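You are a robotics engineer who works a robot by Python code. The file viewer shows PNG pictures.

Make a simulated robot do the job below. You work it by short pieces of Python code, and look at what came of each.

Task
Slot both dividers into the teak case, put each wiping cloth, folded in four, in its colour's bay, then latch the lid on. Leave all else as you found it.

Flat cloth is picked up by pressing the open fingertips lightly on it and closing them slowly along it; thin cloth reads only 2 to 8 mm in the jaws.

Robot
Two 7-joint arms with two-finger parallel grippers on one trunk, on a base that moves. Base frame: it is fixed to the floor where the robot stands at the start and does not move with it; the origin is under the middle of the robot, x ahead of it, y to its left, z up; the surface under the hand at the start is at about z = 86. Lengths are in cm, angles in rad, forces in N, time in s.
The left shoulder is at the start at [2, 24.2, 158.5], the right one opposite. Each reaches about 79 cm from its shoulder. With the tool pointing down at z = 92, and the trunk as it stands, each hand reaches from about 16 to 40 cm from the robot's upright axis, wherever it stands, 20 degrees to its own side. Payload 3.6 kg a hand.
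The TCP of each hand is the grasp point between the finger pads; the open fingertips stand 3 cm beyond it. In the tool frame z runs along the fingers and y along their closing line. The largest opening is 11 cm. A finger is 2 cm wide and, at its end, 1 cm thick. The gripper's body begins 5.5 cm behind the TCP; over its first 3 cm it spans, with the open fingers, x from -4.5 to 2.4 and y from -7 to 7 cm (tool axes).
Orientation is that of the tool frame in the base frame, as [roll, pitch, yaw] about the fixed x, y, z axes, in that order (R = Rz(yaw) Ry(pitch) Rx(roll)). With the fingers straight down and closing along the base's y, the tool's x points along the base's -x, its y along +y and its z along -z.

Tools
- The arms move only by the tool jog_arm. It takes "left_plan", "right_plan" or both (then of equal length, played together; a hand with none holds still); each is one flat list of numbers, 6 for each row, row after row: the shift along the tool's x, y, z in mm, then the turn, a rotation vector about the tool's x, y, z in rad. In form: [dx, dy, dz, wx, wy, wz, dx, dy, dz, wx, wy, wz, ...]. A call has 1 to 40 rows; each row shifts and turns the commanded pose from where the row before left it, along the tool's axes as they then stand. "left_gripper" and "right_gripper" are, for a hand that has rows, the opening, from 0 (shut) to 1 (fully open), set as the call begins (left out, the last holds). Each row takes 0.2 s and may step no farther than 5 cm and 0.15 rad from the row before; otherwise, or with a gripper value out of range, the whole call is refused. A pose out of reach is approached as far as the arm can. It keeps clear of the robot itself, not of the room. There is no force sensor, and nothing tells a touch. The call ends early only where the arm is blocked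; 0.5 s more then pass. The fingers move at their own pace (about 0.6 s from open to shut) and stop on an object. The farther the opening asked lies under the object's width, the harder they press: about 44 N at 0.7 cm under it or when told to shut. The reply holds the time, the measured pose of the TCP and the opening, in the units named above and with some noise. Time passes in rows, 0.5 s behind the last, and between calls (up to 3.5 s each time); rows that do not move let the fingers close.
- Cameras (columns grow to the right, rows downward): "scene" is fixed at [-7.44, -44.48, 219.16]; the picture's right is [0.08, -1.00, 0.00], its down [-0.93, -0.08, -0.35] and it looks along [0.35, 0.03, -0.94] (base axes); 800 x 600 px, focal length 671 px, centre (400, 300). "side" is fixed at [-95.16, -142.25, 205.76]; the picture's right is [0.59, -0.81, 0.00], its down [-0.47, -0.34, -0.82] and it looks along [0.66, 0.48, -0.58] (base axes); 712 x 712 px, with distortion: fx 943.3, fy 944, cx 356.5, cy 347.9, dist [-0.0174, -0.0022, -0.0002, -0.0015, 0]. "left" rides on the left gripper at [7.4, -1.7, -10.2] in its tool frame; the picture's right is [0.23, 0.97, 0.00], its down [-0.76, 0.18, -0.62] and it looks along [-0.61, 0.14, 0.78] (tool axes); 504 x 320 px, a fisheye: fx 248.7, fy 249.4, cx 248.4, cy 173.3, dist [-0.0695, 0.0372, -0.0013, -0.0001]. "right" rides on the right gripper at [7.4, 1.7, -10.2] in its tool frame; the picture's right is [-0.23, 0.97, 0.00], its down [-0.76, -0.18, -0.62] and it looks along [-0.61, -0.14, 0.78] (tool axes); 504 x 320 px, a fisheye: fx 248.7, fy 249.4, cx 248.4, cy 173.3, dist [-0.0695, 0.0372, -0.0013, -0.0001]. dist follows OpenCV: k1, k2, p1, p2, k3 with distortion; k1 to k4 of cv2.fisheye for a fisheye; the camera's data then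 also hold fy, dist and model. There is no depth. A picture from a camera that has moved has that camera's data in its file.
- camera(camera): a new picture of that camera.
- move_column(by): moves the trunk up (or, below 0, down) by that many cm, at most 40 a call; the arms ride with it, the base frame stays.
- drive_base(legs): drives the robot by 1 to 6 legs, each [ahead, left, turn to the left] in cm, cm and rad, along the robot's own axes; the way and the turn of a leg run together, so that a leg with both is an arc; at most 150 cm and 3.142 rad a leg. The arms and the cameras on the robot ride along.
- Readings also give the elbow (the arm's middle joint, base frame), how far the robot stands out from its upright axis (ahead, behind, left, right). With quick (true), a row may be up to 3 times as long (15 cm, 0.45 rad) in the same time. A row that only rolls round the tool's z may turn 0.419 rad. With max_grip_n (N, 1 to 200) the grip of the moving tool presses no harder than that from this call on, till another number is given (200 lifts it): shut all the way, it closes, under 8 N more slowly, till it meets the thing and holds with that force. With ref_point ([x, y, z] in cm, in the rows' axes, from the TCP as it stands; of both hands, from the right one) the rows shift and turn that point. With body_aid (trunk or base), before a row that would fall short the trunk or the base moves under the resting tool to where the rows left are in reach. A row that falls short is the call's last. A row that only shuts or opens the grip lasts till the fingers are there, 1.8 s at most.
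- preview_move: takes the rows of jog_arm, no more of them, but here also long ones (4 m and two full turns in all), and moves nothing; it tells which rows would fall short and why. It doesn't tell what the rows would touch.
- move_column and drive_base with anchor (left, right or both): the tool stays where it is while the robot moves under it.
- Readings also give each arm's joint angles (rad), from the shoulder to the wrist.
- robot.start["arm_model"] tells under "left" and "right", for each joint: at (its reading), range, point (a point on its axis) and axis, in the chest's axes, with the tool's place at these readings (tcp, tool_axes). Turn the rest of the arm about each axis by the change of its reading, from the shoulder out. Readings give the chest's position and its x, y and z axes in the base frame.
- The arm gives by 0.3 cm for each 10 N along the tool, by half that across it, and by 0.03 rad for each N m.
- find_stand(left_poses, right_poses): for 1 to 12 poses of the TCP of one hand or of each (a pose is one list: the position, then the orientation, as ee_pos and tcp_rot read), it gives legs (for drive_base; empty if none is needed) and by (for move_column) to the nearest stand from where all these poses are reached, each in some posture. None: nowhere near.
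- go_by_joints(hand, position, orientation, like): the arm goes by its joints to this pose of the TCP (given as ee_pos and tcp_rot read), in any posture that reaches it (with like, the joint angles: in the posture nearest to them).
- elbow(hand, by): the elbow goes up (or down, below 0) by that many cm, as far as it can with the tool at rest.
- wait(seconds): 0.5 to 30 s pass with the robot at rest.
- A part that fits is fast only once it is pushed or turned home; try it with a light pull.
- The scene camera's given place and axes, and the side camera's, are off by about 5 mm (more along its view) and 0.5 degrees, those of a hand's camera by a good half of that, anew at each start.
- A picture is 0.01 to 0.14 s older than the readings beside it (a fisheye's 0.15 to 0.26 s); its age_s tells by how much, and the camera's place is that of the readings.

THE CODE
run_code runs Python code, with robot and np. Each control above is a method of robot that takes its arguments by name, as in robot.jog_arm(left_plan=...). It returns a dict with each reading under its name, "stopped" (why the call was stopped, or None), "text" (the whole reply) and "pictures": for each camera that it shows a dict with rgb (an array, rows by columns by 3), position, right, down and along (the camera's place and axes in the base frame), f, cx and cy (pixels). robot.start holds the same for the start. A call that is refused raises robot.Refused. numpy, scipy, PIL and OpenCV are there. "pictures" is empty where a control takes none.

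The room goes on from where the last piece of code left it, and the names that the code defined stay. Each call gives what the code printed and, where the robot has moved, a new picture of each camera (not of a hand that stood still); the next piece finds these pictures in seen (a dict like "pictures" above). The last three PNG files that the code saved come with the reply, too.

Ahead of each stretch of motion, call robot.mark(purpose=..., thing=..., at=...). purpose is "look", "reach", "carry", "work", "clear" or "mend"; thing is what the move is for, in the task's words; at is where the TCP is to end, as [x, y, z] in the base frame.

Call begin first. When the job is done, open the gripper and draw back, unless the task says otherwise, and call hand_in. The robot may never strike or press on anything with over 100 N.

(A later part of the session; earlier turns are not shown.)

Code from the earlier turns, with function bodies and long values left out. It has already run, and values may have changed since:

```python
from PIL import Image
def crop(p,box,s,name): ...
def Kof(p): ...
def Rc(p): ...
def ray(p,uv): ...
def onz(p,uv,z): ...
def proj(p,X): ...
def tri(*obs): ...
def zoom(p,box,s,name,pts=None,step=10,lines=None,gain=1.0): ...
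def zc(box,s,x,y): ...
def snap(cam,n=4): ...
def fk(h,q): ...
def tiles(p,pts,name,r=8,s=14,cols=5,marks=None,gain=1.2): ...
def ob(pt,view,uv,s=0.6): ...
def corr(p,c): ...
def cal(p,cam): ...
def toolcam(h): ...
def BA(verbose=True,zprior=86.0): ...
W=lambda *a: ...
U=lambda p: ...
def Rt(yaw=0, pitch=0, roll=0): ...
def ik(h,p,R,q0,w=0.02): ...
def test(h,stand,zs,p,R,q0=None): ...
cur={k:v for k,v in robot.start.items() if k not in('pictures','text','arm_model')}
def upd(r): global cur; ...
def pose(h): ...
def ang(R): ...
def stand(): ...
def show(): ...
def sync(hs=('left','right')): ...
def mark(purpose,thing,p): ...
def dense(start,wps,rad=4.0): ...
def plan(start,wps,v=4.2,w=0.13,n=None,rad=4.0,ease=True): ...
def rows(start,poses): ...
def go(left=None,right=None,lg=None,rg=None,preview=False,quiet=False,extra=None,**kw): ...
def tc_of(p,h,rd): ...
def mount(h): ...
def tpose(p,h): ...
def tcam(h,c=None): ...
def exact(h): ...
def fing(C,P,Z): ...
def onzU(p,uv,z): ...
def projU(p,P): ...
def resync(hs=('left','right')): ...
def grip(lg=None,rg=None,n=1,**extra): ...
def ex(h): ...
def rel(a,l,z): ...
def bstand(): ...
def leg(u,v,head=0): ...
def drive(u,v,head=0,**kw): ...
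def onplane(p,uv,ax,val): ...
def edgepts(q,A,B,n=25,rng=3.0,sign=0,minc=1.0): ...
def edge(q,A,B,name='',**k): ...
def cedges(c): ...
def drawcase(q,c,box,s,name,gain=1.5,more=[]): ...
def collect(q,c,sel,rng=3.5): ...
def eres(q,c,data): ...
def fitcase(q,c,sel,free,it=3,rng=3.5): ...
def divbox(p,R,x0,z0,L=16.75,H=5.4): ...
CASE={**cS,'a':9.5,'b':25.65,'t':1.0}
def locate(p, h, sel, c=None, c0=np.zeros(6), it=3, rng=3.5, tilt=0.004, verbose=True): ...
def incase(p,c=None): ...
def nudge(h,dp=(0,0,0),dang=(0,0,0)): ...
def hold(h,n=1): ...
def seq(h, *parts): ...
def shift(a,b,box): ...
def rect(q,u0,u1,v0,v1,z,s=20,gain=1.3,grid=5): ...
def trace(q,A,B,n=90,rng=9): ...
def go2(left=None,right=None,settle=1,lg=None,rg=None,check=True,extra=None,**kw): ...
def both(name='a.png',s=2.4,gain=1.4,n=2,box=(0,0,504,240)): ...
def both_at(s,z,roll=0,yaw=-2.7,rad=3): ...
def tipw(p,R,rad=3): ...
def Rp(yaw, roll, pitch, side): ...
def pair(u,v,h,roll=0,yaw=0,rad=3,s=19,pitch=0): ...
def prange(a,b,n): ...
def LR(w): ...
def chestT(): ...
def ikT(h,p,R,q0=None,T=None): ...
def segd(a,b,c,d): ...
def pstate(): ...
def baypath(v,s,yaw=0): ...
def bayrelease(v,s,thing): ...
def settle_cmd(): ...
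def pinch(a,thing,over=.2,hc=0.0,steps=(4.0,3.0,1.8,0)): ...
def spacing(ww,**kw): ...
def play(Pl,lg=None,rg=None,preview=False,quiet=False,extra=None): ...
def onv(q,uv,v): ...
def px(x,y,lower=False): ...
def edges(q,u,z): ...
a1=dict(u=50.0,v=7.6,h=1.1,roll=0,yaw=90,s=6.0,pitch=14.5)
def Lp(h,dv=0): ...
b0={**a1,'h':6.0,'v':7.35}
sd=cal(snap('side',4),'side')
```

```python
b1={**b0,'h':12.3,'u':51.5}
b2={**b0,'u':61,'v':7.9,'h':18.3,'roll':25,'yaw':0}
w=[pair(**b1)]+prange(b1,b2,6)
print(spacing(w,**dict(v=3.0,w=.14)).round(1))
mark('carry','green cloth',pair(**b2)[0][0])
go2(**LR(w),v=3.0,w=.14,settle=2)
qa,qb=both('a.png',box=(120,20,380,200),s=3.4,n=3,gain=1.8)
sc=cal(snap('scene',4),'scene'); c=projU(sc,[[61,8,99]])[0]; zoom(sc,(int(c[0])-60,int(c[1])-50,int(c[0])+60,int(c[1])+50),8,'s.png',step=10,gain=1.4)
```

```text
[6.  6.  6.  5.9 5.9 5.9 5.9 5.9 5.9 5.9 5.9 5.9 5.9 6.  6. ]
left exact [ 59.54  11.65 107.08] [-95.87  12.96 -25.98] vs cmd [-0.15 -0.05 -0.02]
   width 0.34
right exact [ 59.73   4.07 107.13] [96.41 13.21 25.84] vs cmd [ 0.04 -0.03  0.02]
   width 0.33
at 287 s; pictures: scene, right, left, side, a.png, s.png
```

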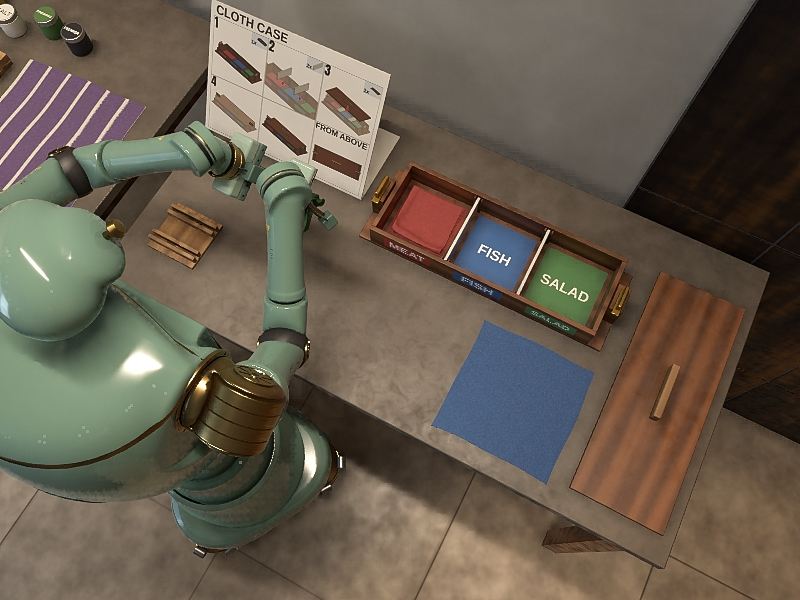

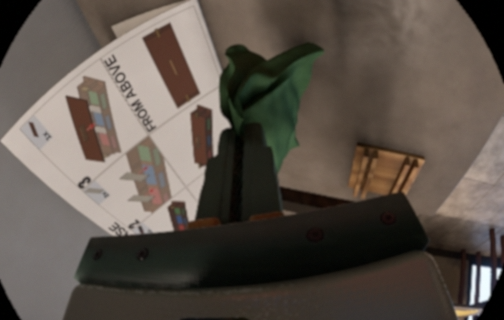

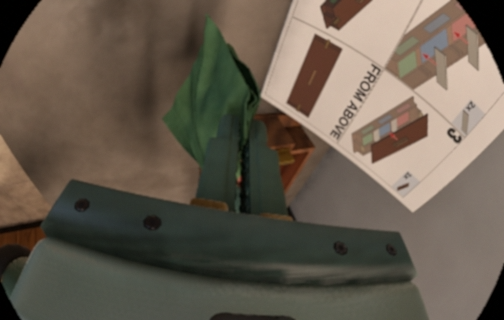

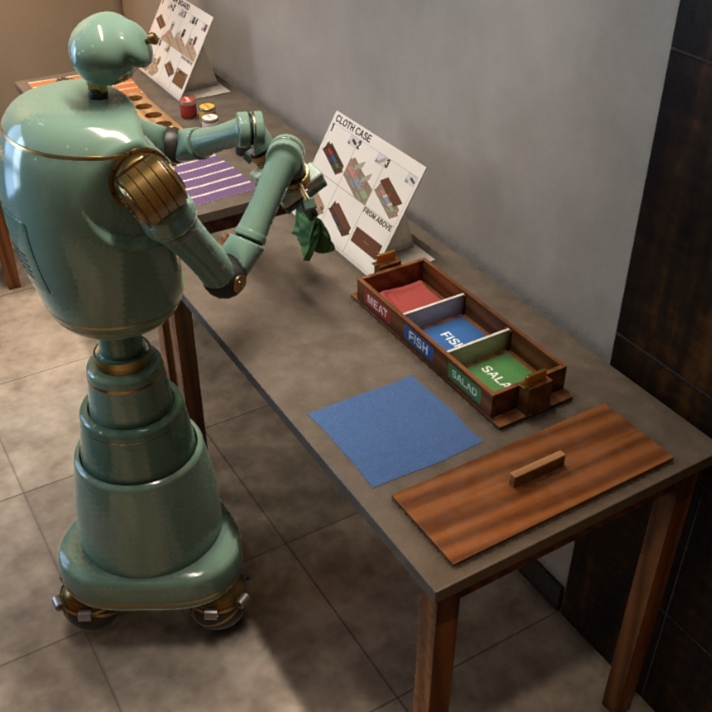

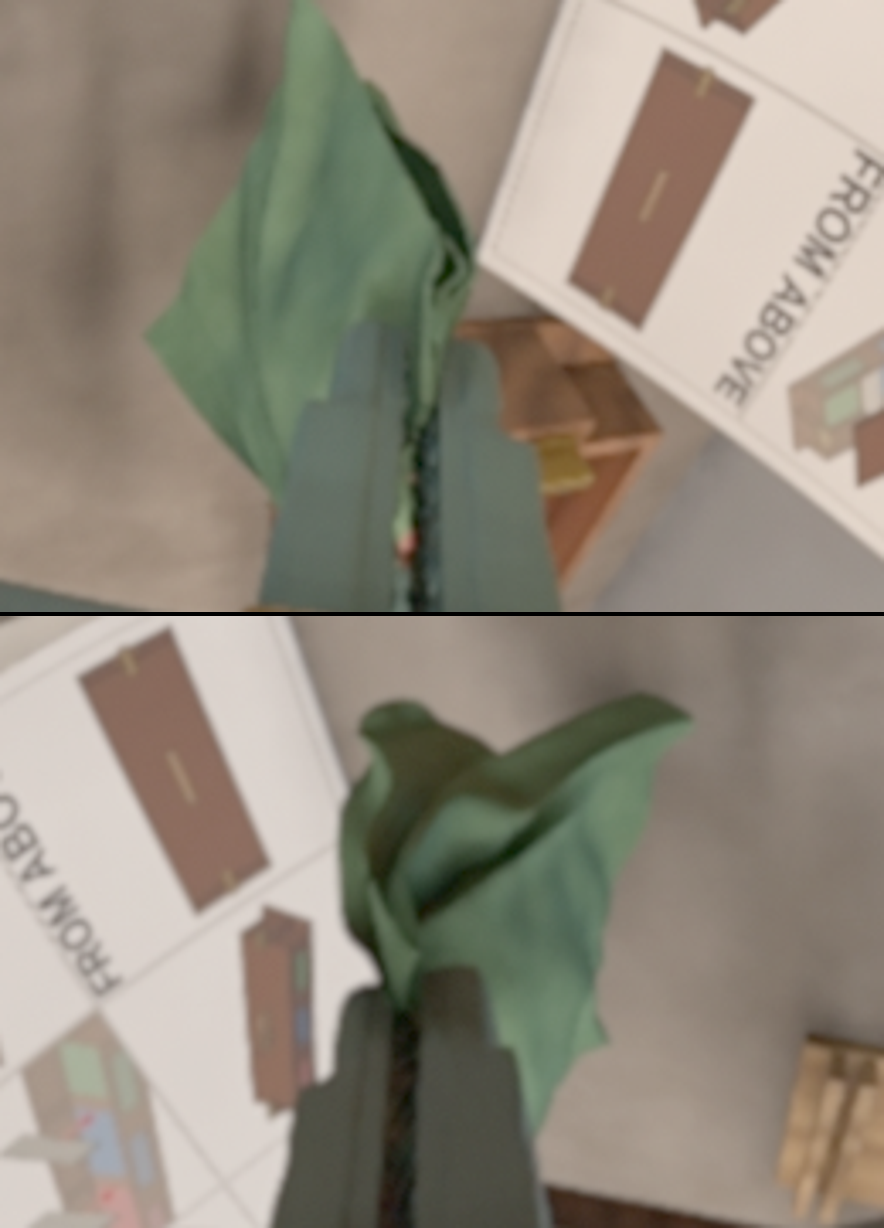

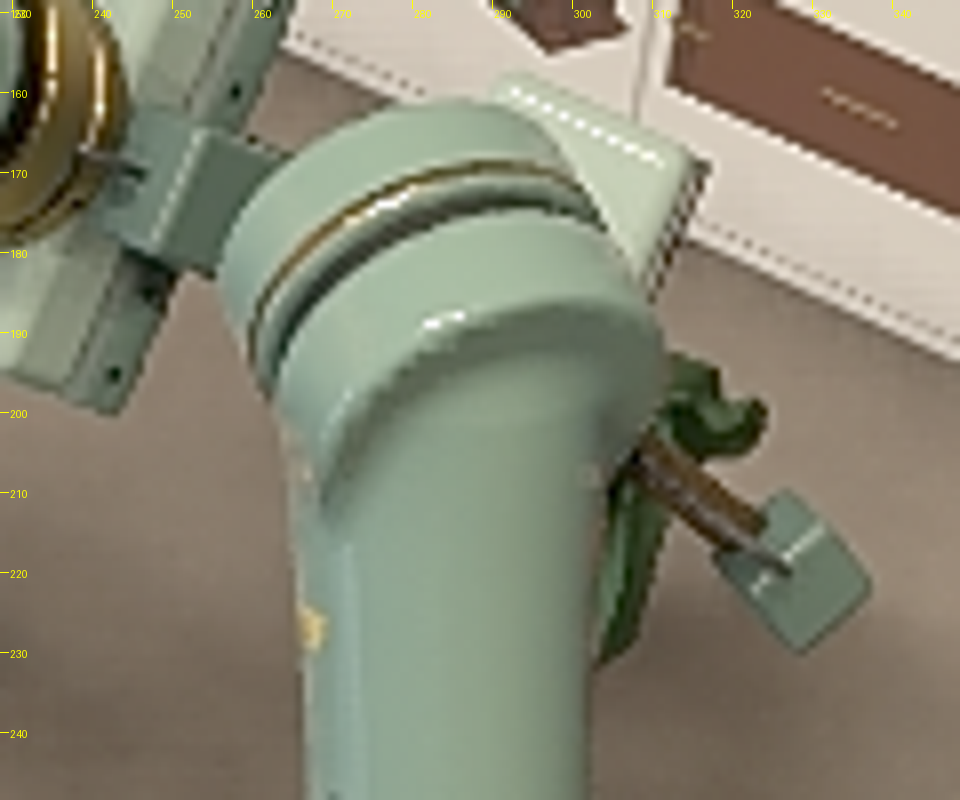

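```python
bb=((120,20),3.4)
P,e=tri((qa,zc(*bb,147,335)),(qb,zc(*bb,693,717-616))); print('near crease corner',U(P),np.round(e,1).tolist())
P,e=tri((qa,(207,15)),(qb,zc(*bb,609,1043-616))); print('near free corner',U(P),np.round(e,1).tolist())
P,e=tri((sc,(322,203)),(qb,zc(*bb,400,705-616))); print('far crease corner',U(P),np.round(e,1).tolist())
print('table far',onzU(sc,(769,272),85.65))
def awaypath(v,s,pitch,du=0,rolls=(8,3,-3,-8,-11,-13)):
    K=[(62.0,15.0,1.5),(63.5,14.4,1.5),(67.5,12.3,2),(73.5,7.2,2),(76.7,4.0,1),(79.0,2.4,0)]
    return [pair(u+du,v,h,roll=r,yaw=0,s=s,pitch=pitch,rad=rad) for (u,h,rad),r in zip(K,rolls)]
print(bstand())
for rolls in [(8,3,-3,-8,-11,-13),(10,8,4,0,-3,-5)]:
    go(**LR(awaypath(7.9,6,14.5,-5.4,rolls)),preview=True,v=3)
    for h,i in(('left',0),('right',1)):
        p,R,_=awaypath(7.9,6,14.5,-5.4,rolls)[-1][i]; q,e,el=ikT(h,p,R); print(h,np.round(q,2),np.round(e,3),el.round(1))
```

```text
near crease corner [57.58  3.65 94.45] [[0.2, -0.0], [0.2, 0.0]]
near free corner [60.43 15.02 95.62] [[-0.2, -0.0], [-0.1, 0.0]]
far crease corner [65.59  3.6  94.17] [[0.2, -0.0], [0.3, 0.3]]
table far [100.21 -87.92  85.65]
(array([12.82,  7.99]), np.float64(0.0031013428512422503))
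11 rows: left hand would fall short: row 9, 10, 11 (row 9: the arm is stretched; short by 1.4 cm and 0.017 rad; the last pose is in reach with the trunk moved by -25.0 cm; with body_aid the robot looks for a place from which the rows are in reach)
right hand would fall short: row 9, 10, 11 (row 9: the arm is stretched; short by 1.3 cm and 0.017 rad; the last pose is in reach with the trunk moved by -25.0 cm; with body_aid the robot looks for a place from which the rows are in reach)
left [ 1.26 -0.15 -1.28  0.19  1.89 -1.48 -0.83] 4.803 [[ 17.1  25.4 130.5]
 [ 17.1  32.2 130.5]
 [ 25.7  30.8 127.1]
 [ 45.7  24.8 120.3]
 [ 54.6  24.3 116.5]
 [ 72.2  17.8 110.8]
 [ 71.9  16.3 105.5]]
right [ 1.23 -0.3   0.84  0.19  2.05  1.58  1.24] 4.63 [[ 17.2  -9.3 130.5]
 [ 17.2 -16.1 130.5]
 [ 25.4 -13.3 127. ]
 [ 45.9  -8.8 120.2]
 [ 53.8  -5.1 116. ]
 [ 72.4  -2.  110.8]
 [ 72.   -0.5 105.5]]
11 rows: left hand would fall short: row 10, 11 (row 10: the arm is stretched; short by 1.9 cm and 0.017 rad; the last pose is in reach with the trunk moved by -20.0 cm; with body_aid the robot looks for a place from which the rows are in reach)
right hand would fall short: row 10, 11 (row 10: the arm is stretched; short by 1.8 cm and 0.017 rad; the last pose is in reach with the trunk moved by -20.0 cm; with body_aid the robot looks for a place from which the rows are in reach)
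left [ 1.28 -0.16 -1.58  0.19  2.11 -1.36 -0.89] 2.736 [[ 17.1  25.4 130.5]
 [ 17.1  32.2 130.5]
 [ 25.8  30.8 127.3]
 [ 45.6  24.5 120.1]
 [ 54.7  24.  116.8]
 [ 71.9  17.2 110.5]
 [ 71.9  15.8 105.2]]
right [ 1.23 -0.32  0.94  0.19  1.97  1.48  1.25] 2.559 [[ 17.2  -9.3 130.5]
 [ 17.2 -16.1 130.5]
 [ 25.4 -13.1 127. ]
 [ 45.8  -8.5 120.1]
 [ 53.6  -4.6 116. ]
 [ 72.1  -1.4 110.4]
 [ 72.1   0.1 105.1]]
at 287 s; pictures: scene, side
```

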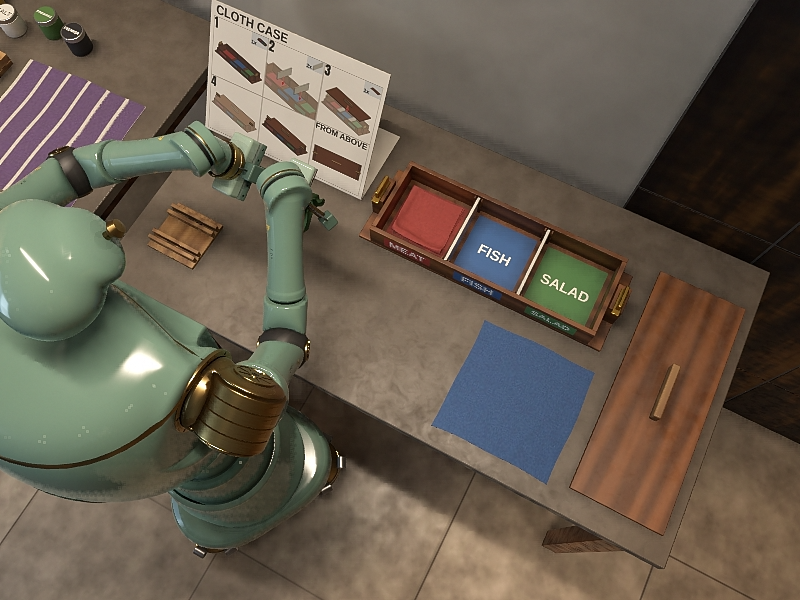

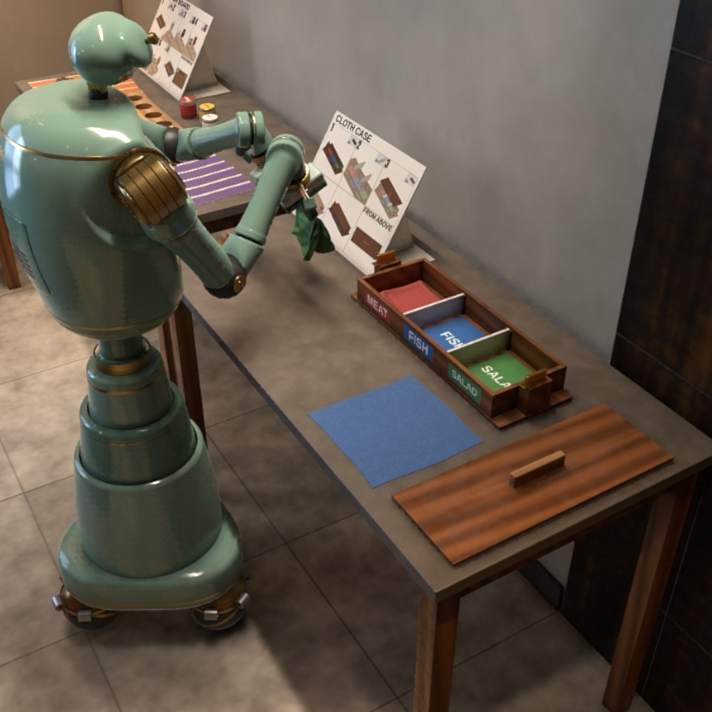

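```python
def baypath(v,s,yaw=0,pitch=8,du=0,far=(88.2,35)):
    K=[(80,18.6,32,3),(far[0],18.3,far[1],1.5),(far[0]-.2,14.8,far[1],1.5),(83,12.3,32,2),(77,7.2,26,2),(73.8,4.0,21,1),(71.5,2.4,18,0)]
    return [pair(u+du,v,h,roll=r,yaw=yaw,s=s,pitch=pitch,rad=rad) for u,h,r,rad in K]
def bayrelease(v,s,thing,pitch=8):
    mark('clear',thing,(70,v+5,100))
    play({h:hold(h) for h in('left','right')},lg=1.4,rg=1.4,quiet=True)
    w=[pair(69.9,v,3.5,roll=3,s=s,pitch=pitch,rad=1),pair(70.0,v,7.5,roll=0,s=s+.5,pitch=pitch-2,rad=1.5),pair(70,v,11.5,roll=0,s=12,pitch=2)]
    go2(**LR(w),v=1.8,w=.09,settle=1)
for far in [(90,40),(90,46),(90.5,50)]:
    print(far); go(**LR(baypath(7.9,6,0,14.5,-5.6,far)),preview=True,v=3)
```

```text
(90, 40)
17 rows: every row is in reach
(90, 46)
17 rows: every row is in reach
(90.5, 50)
17 rows: every row is in reach
at 287 s; pictures: scene, side
```

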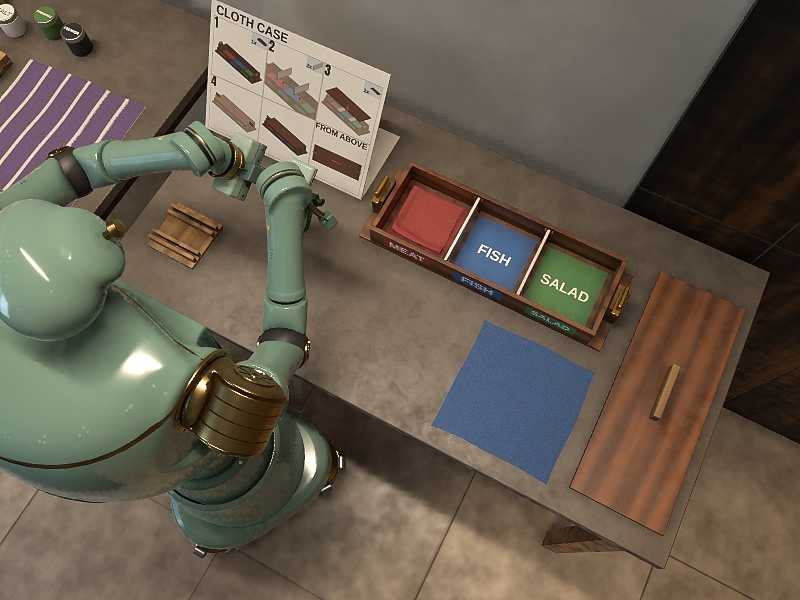

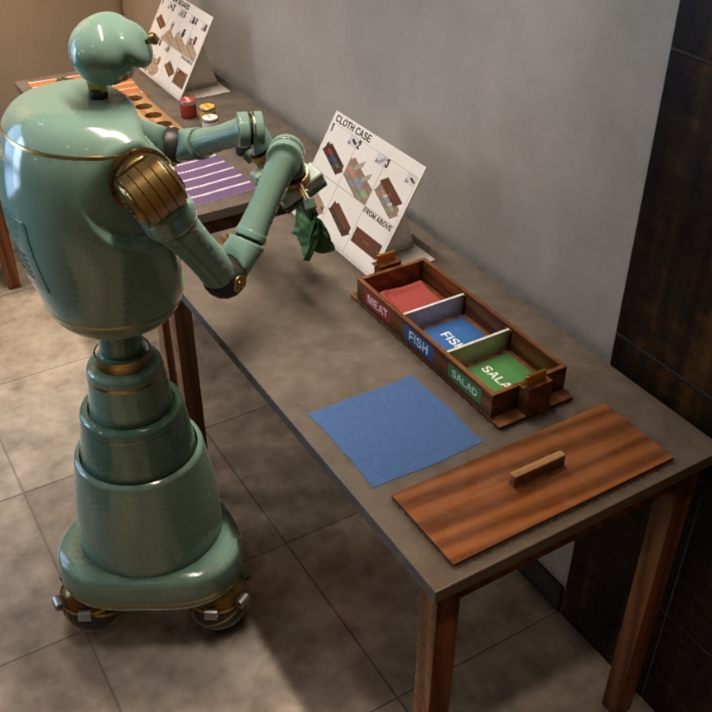

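```python
mark('carry','green cloth',(65,-47,107))
r=drive(18.3,-50.9)
qa,qb=both('a.png',box=(0,0,504,240),s=2.2,n=3,gain=1.6)
```

```text
left [ 65.4  -47.1  106.98] [-96.05  12.89 -25.82] w 0.34 q [ 0.95  0.36 -1.    1.94  1.35 -1.99  0.21] elb [ 47.21 -17.61 112.81]
right [ 65.31 -54.7  107.17] [96.36 13.29 25.76] w 0.33 q [ 0.52 -0.12 -0.41  1.95  2.32  2.47  1.08] elb [ 38.87 -69.72 103.99]
chest [ 20.7 -50.5 130.7] head 0.01 t 291.6
base [ 18.63 -50.33]
at 292 s; pictures: scene, right, left, side, a.png
```

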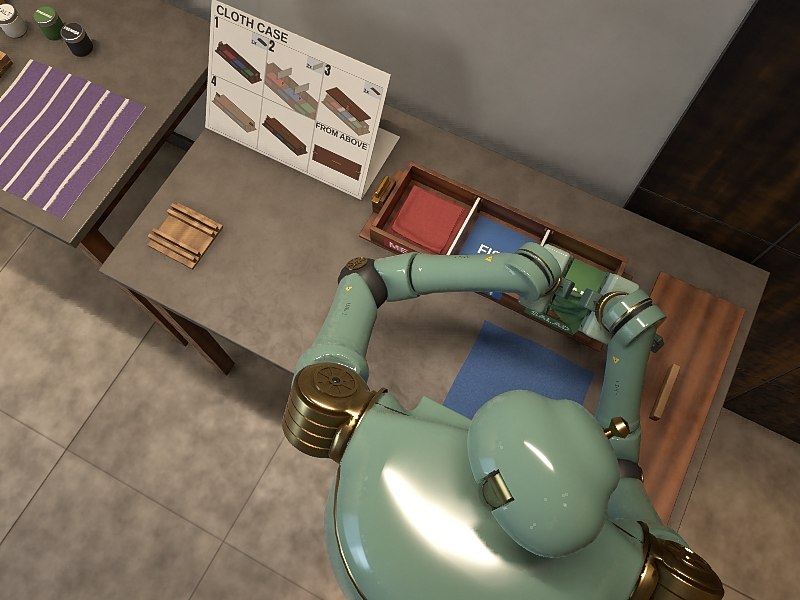

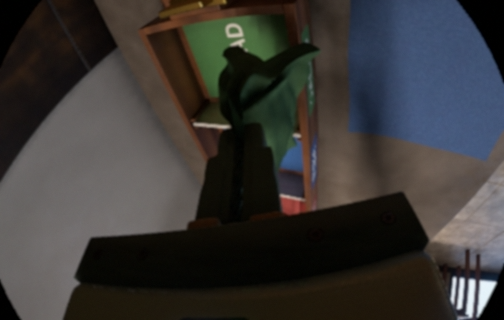

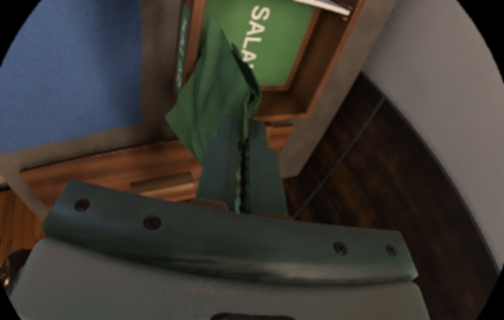

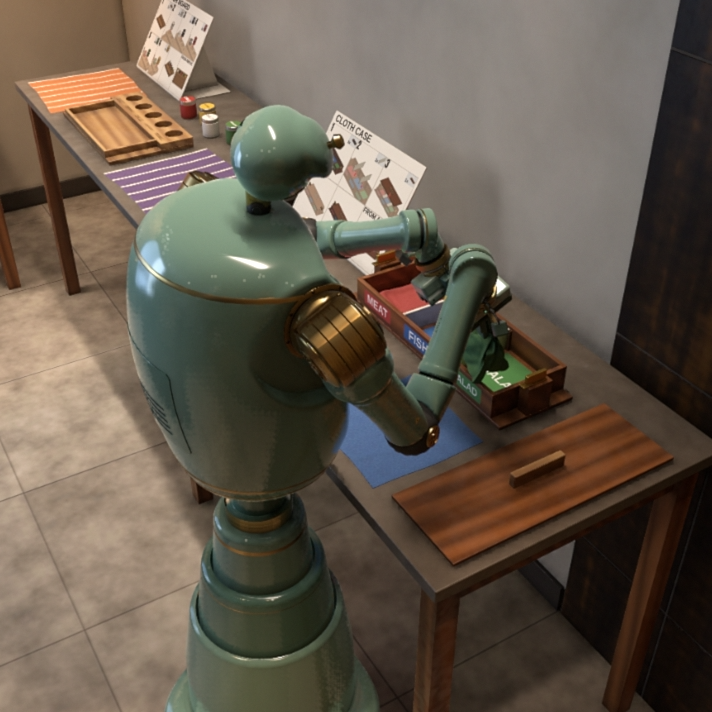

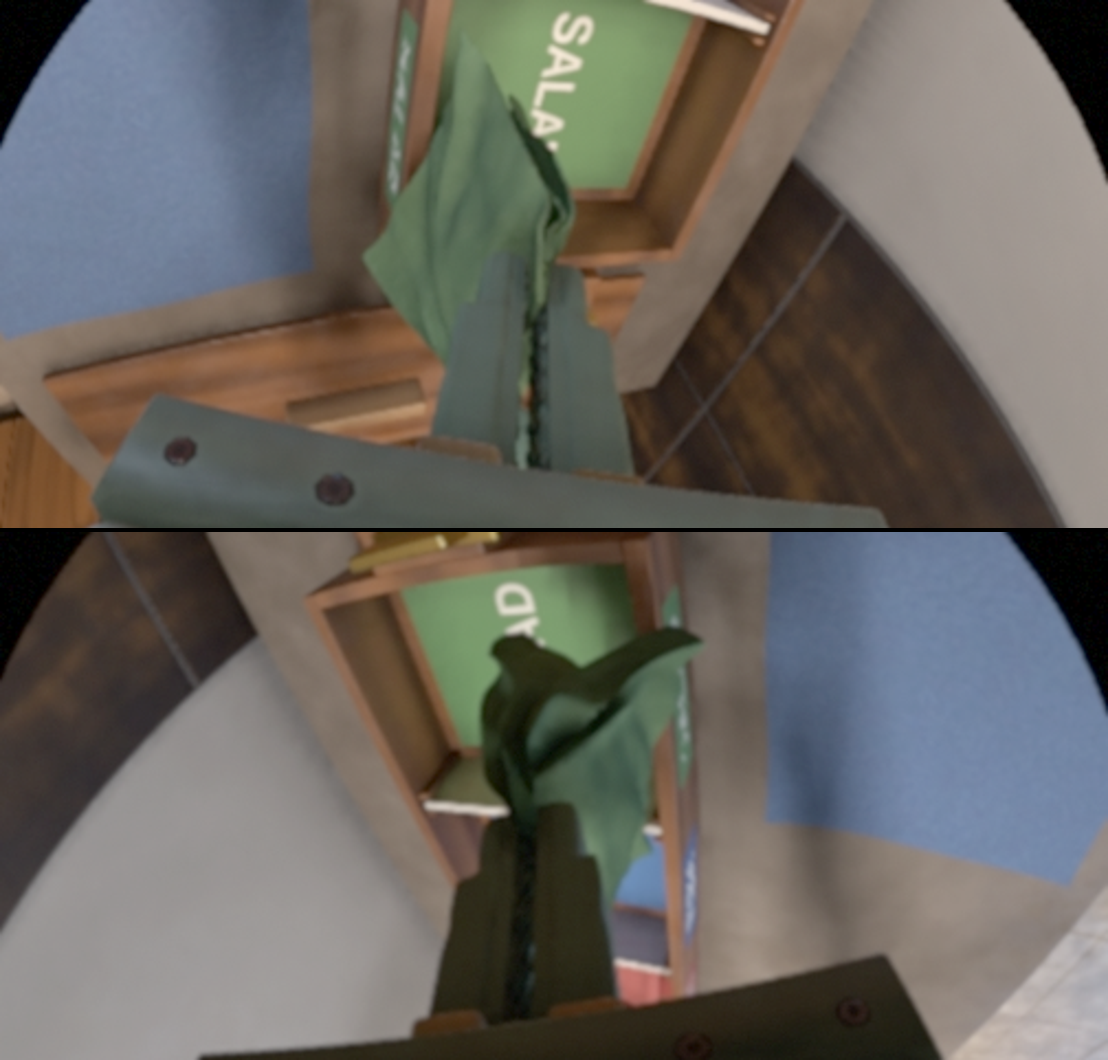

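```python
vg=-51.0
w=baypath(vg,6,0,14.5,0,(90,41))
mark('carry','green cloth',w[-1][0][0])
go2(**LR(w[:3]),v=3.0,settle=2)
qa,qb=both('a.png',box=(0,0,504,240),s=2.2,n=3,gain=1.8)
A=drawcase(qa,CASE,(0,0,504,240),2.2,None,gain=1.8); B=drawcase(qb,CASE,(0,0,504,240),2.2,None,gain=2)
im=Image.new('RGB',(A.width,A.height*2+4)); im.paste(A,(0,0)); im.paste(B,(0,A.height+4)); im.save('a.png')
sd=cal(snap('side',4),'side'); c=projU(sd,[[86,-50,95]])[0]; zoom(sd,(int(c[0])-70,int(c[1])-60,int(c[0])+60,int(c[1])+60),7,'t.png',step=10,gain=1.6)
```

```text
left exact [ 87.59 -47.14 103.18] [-99.72  10.8  -41.69] vs cmd [-0.18  0.06  0.04]
   width 0.34
right exact [ 87.96 -54.53 103.21] [99.56 10.77 42.02] vs cmd [0.19 0.27 0.07]
   width 0.32
at 295 s; pictures: scene, right, left, side, a.png, t.png
```

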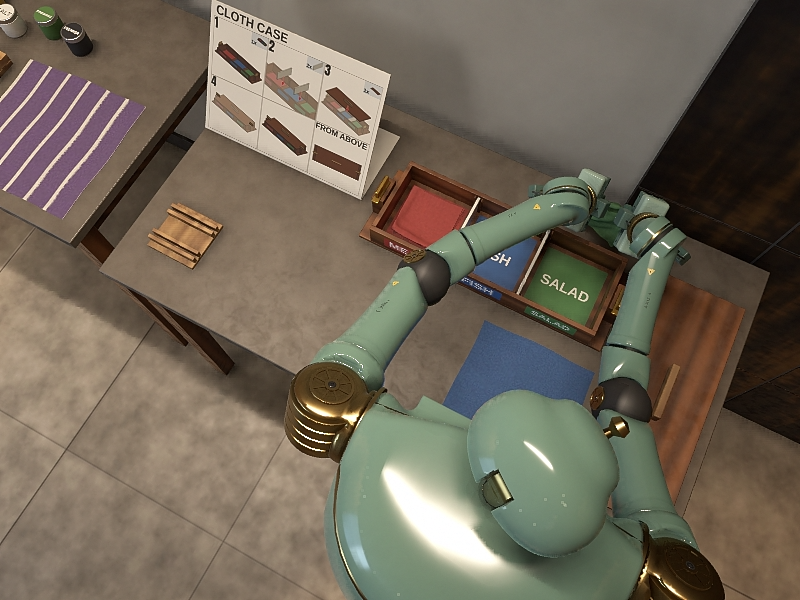

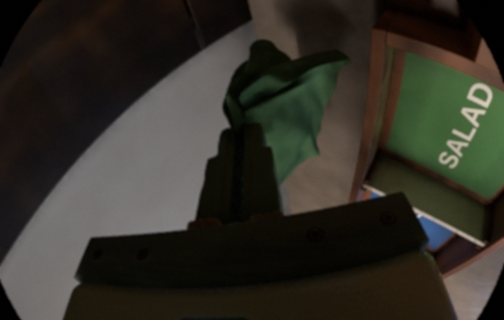

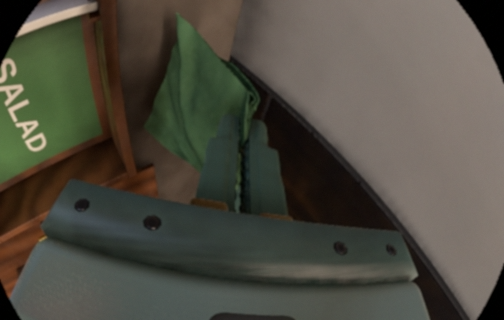

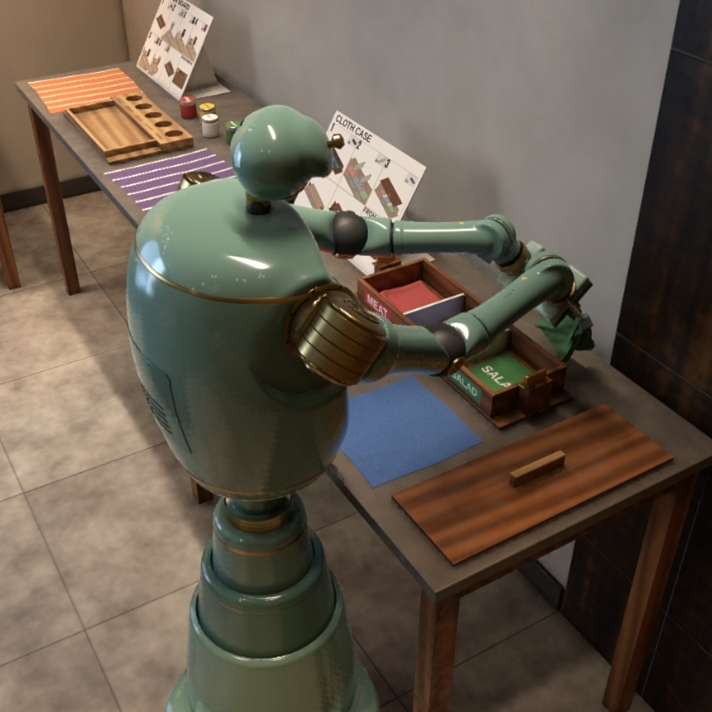

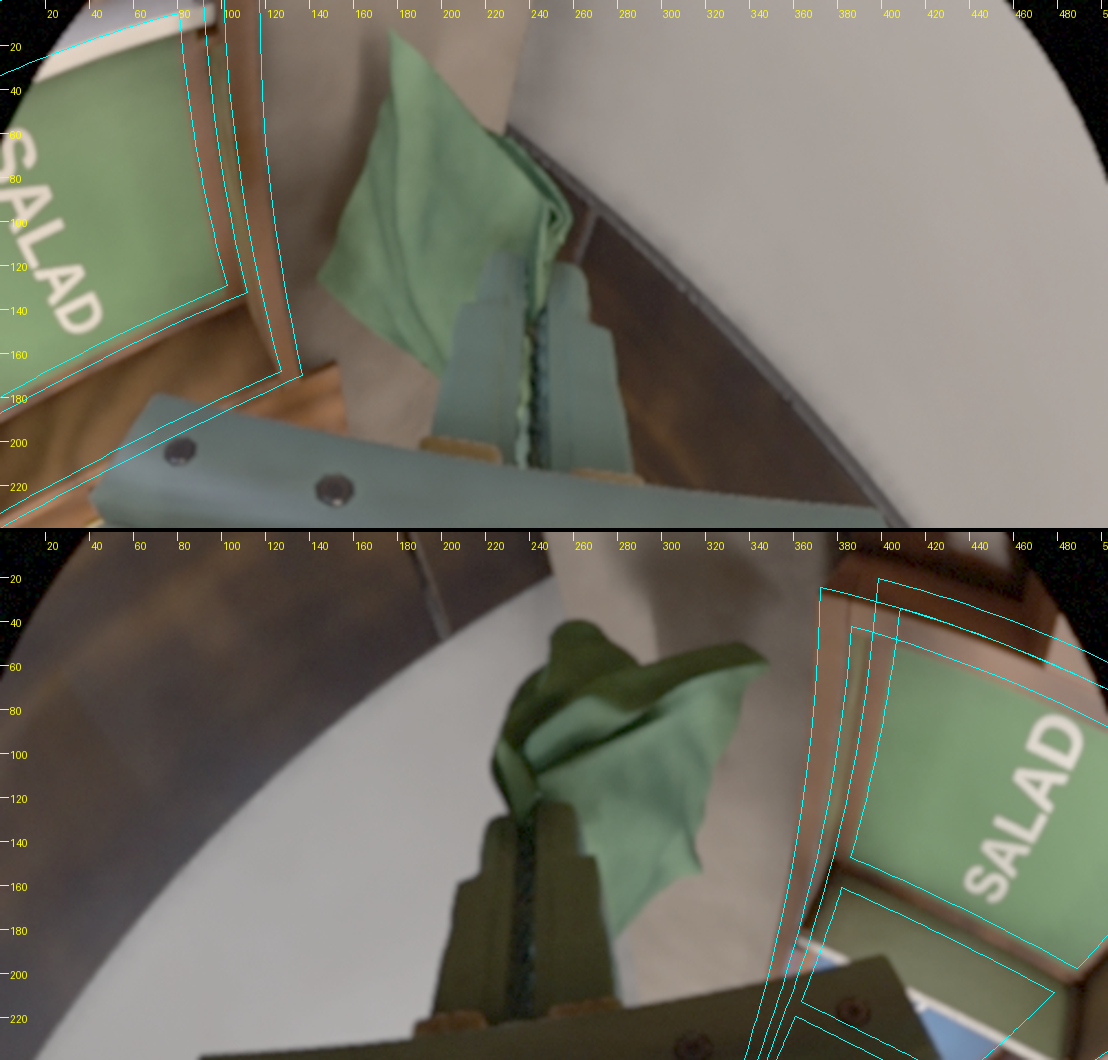

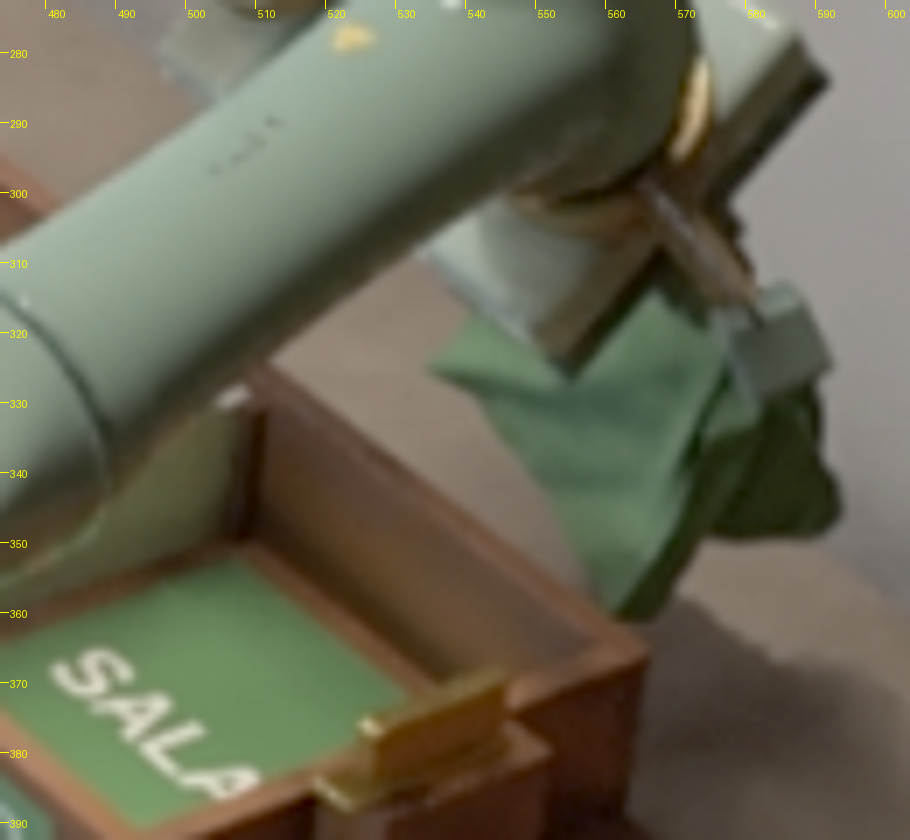

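```python
go2(**LR(w[3:]),v=1.4,settle=2)
qa,qb=both('a.png',box=(0,0,504,240),s=2.2,n=3,gain=1.9)
sc=cal(snap('scene',4),'scene'); c=projU(sc,[[75,-50,88]])[0]; zoom(sc,(int(c[0])-60,int(c[1])-60,int(c[0])+70,int(c[1])+60),7,'s.png',step=10,gain=1.5)
```

```text
left exact [ 70.41 -47.16  91.36] [-94.42  13.72 -18.5 ] vs cmd [-0.13  0.04  0.01]
   width 0.34
right exact [ 70.42 -54.62  91.54] [94.33 13.67 18.54] vs cmd [-0.12  0.18  0.19]
   width 0.32
at 299 s; pictures: scene, right, left, side, a.png, s.png
```

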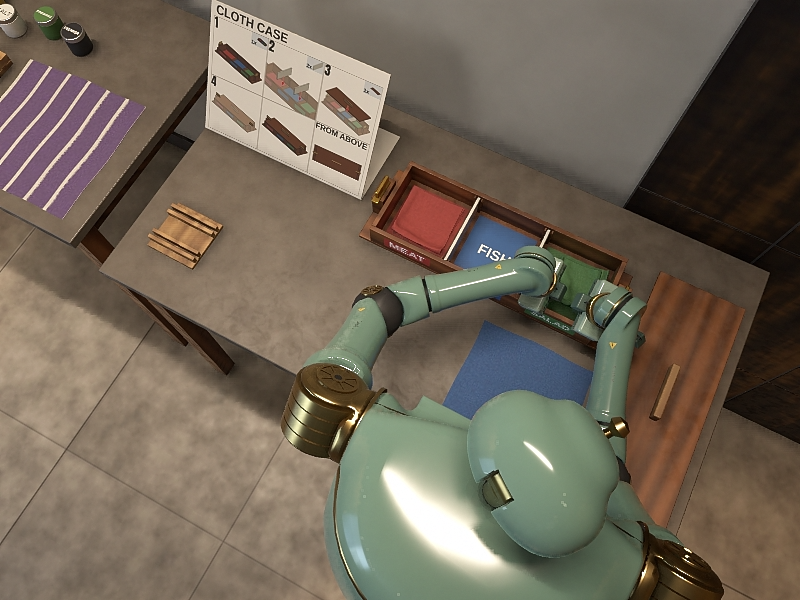

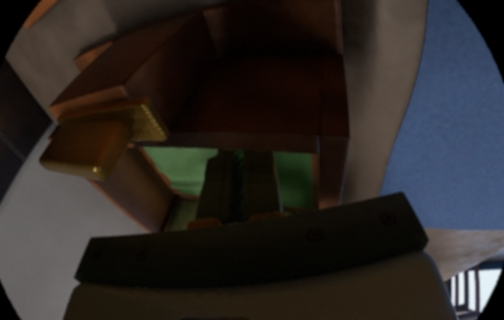

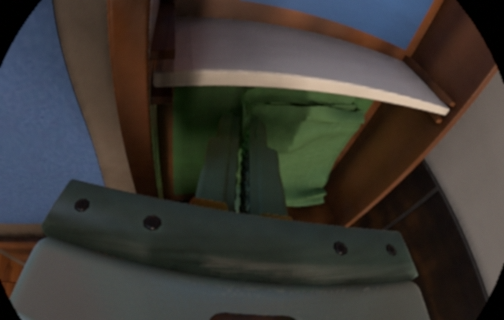

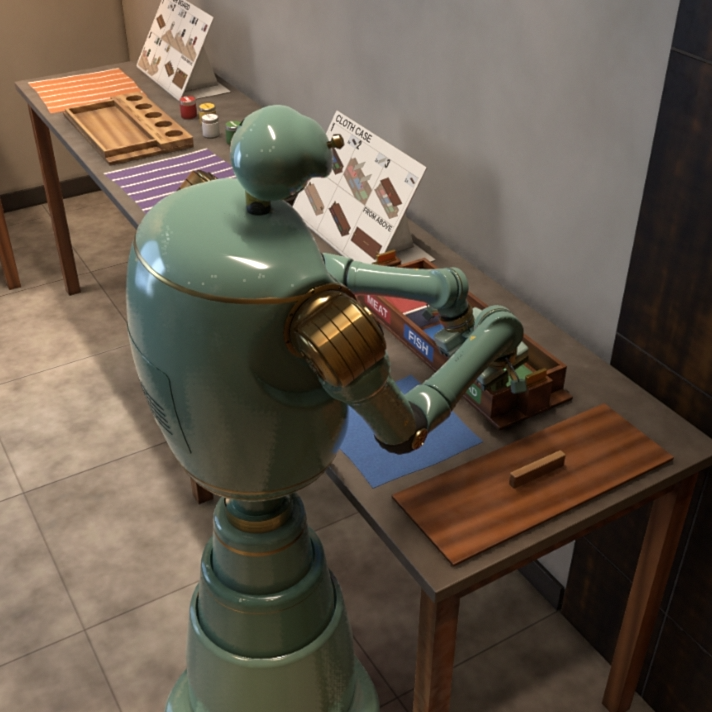

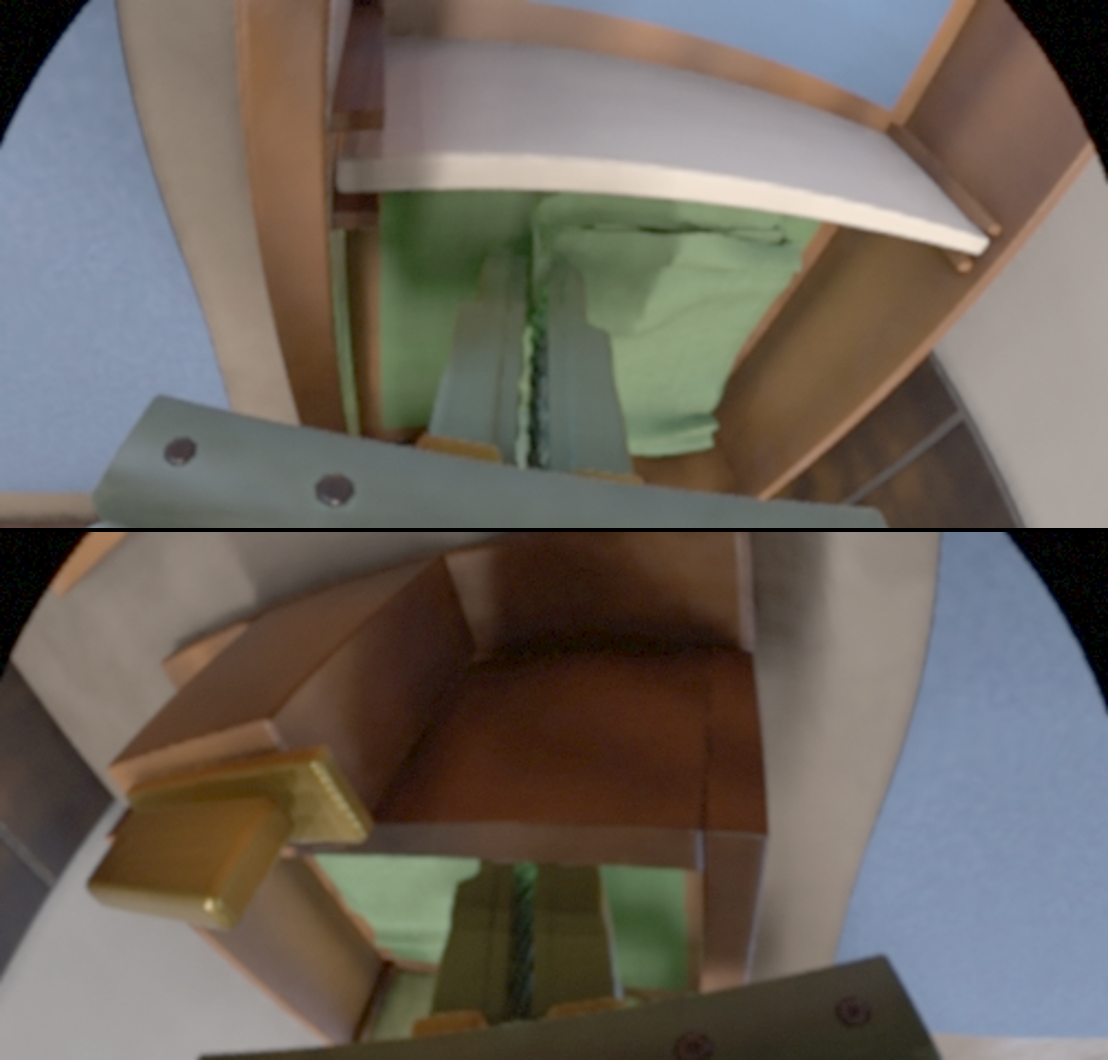

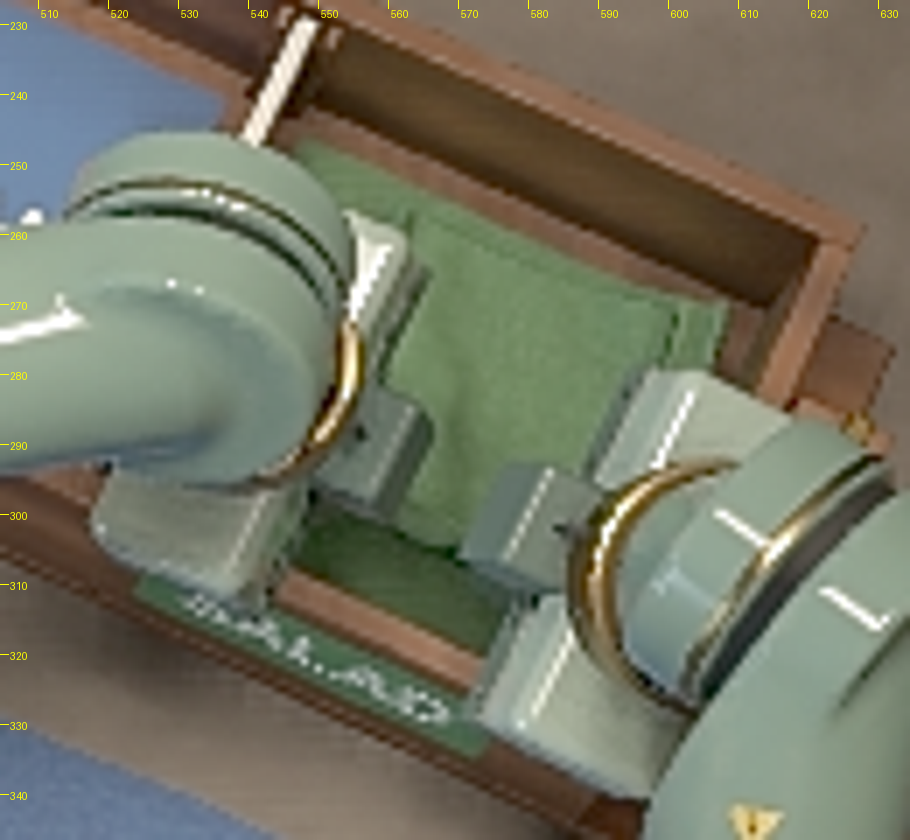

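```python
bayrelease(vg,6,'green cloth',pitch=14.5)
qa,qb=both('a.png',box=(60,0,444,240),s=2.7,n=3,gain=1.9)
sc=cal(snap('scene',4),'scene'); c=projU(sc,[[75,-50,88]])[0]; zoom(sc,(int(c[0])-60,int(c[1])-60,int(c[0])+70,int(c[1])+60),7,'s.png',step=10,gain=1.5)
ims=[rect(q,64,87,-61,-39,87.6,s=28,gain=1.9) for q in (qa,qb)]
im=Image.new('RGB',(ims[0].width*2+4,ims[0].height)); im.paste(ims[0],(0,0)); im.paste(ims[1],(ims[0].width+4,0)); im.save('b.png')
```

```text
left exact [ 69.98 -45.01 100.71] [-89.96   1.99   0.05] vs cmd [-0.02 -0.12  0.01]
   width 1.4
right exact [ 70.13 -57.03 100.67] [89.74  1.9   0.25] vs cmd [ 0.13  0.08 -0.03]
   width 1.43
at 307 s; pictures: scene, right, left, side, a.png, s.png, b.png
```

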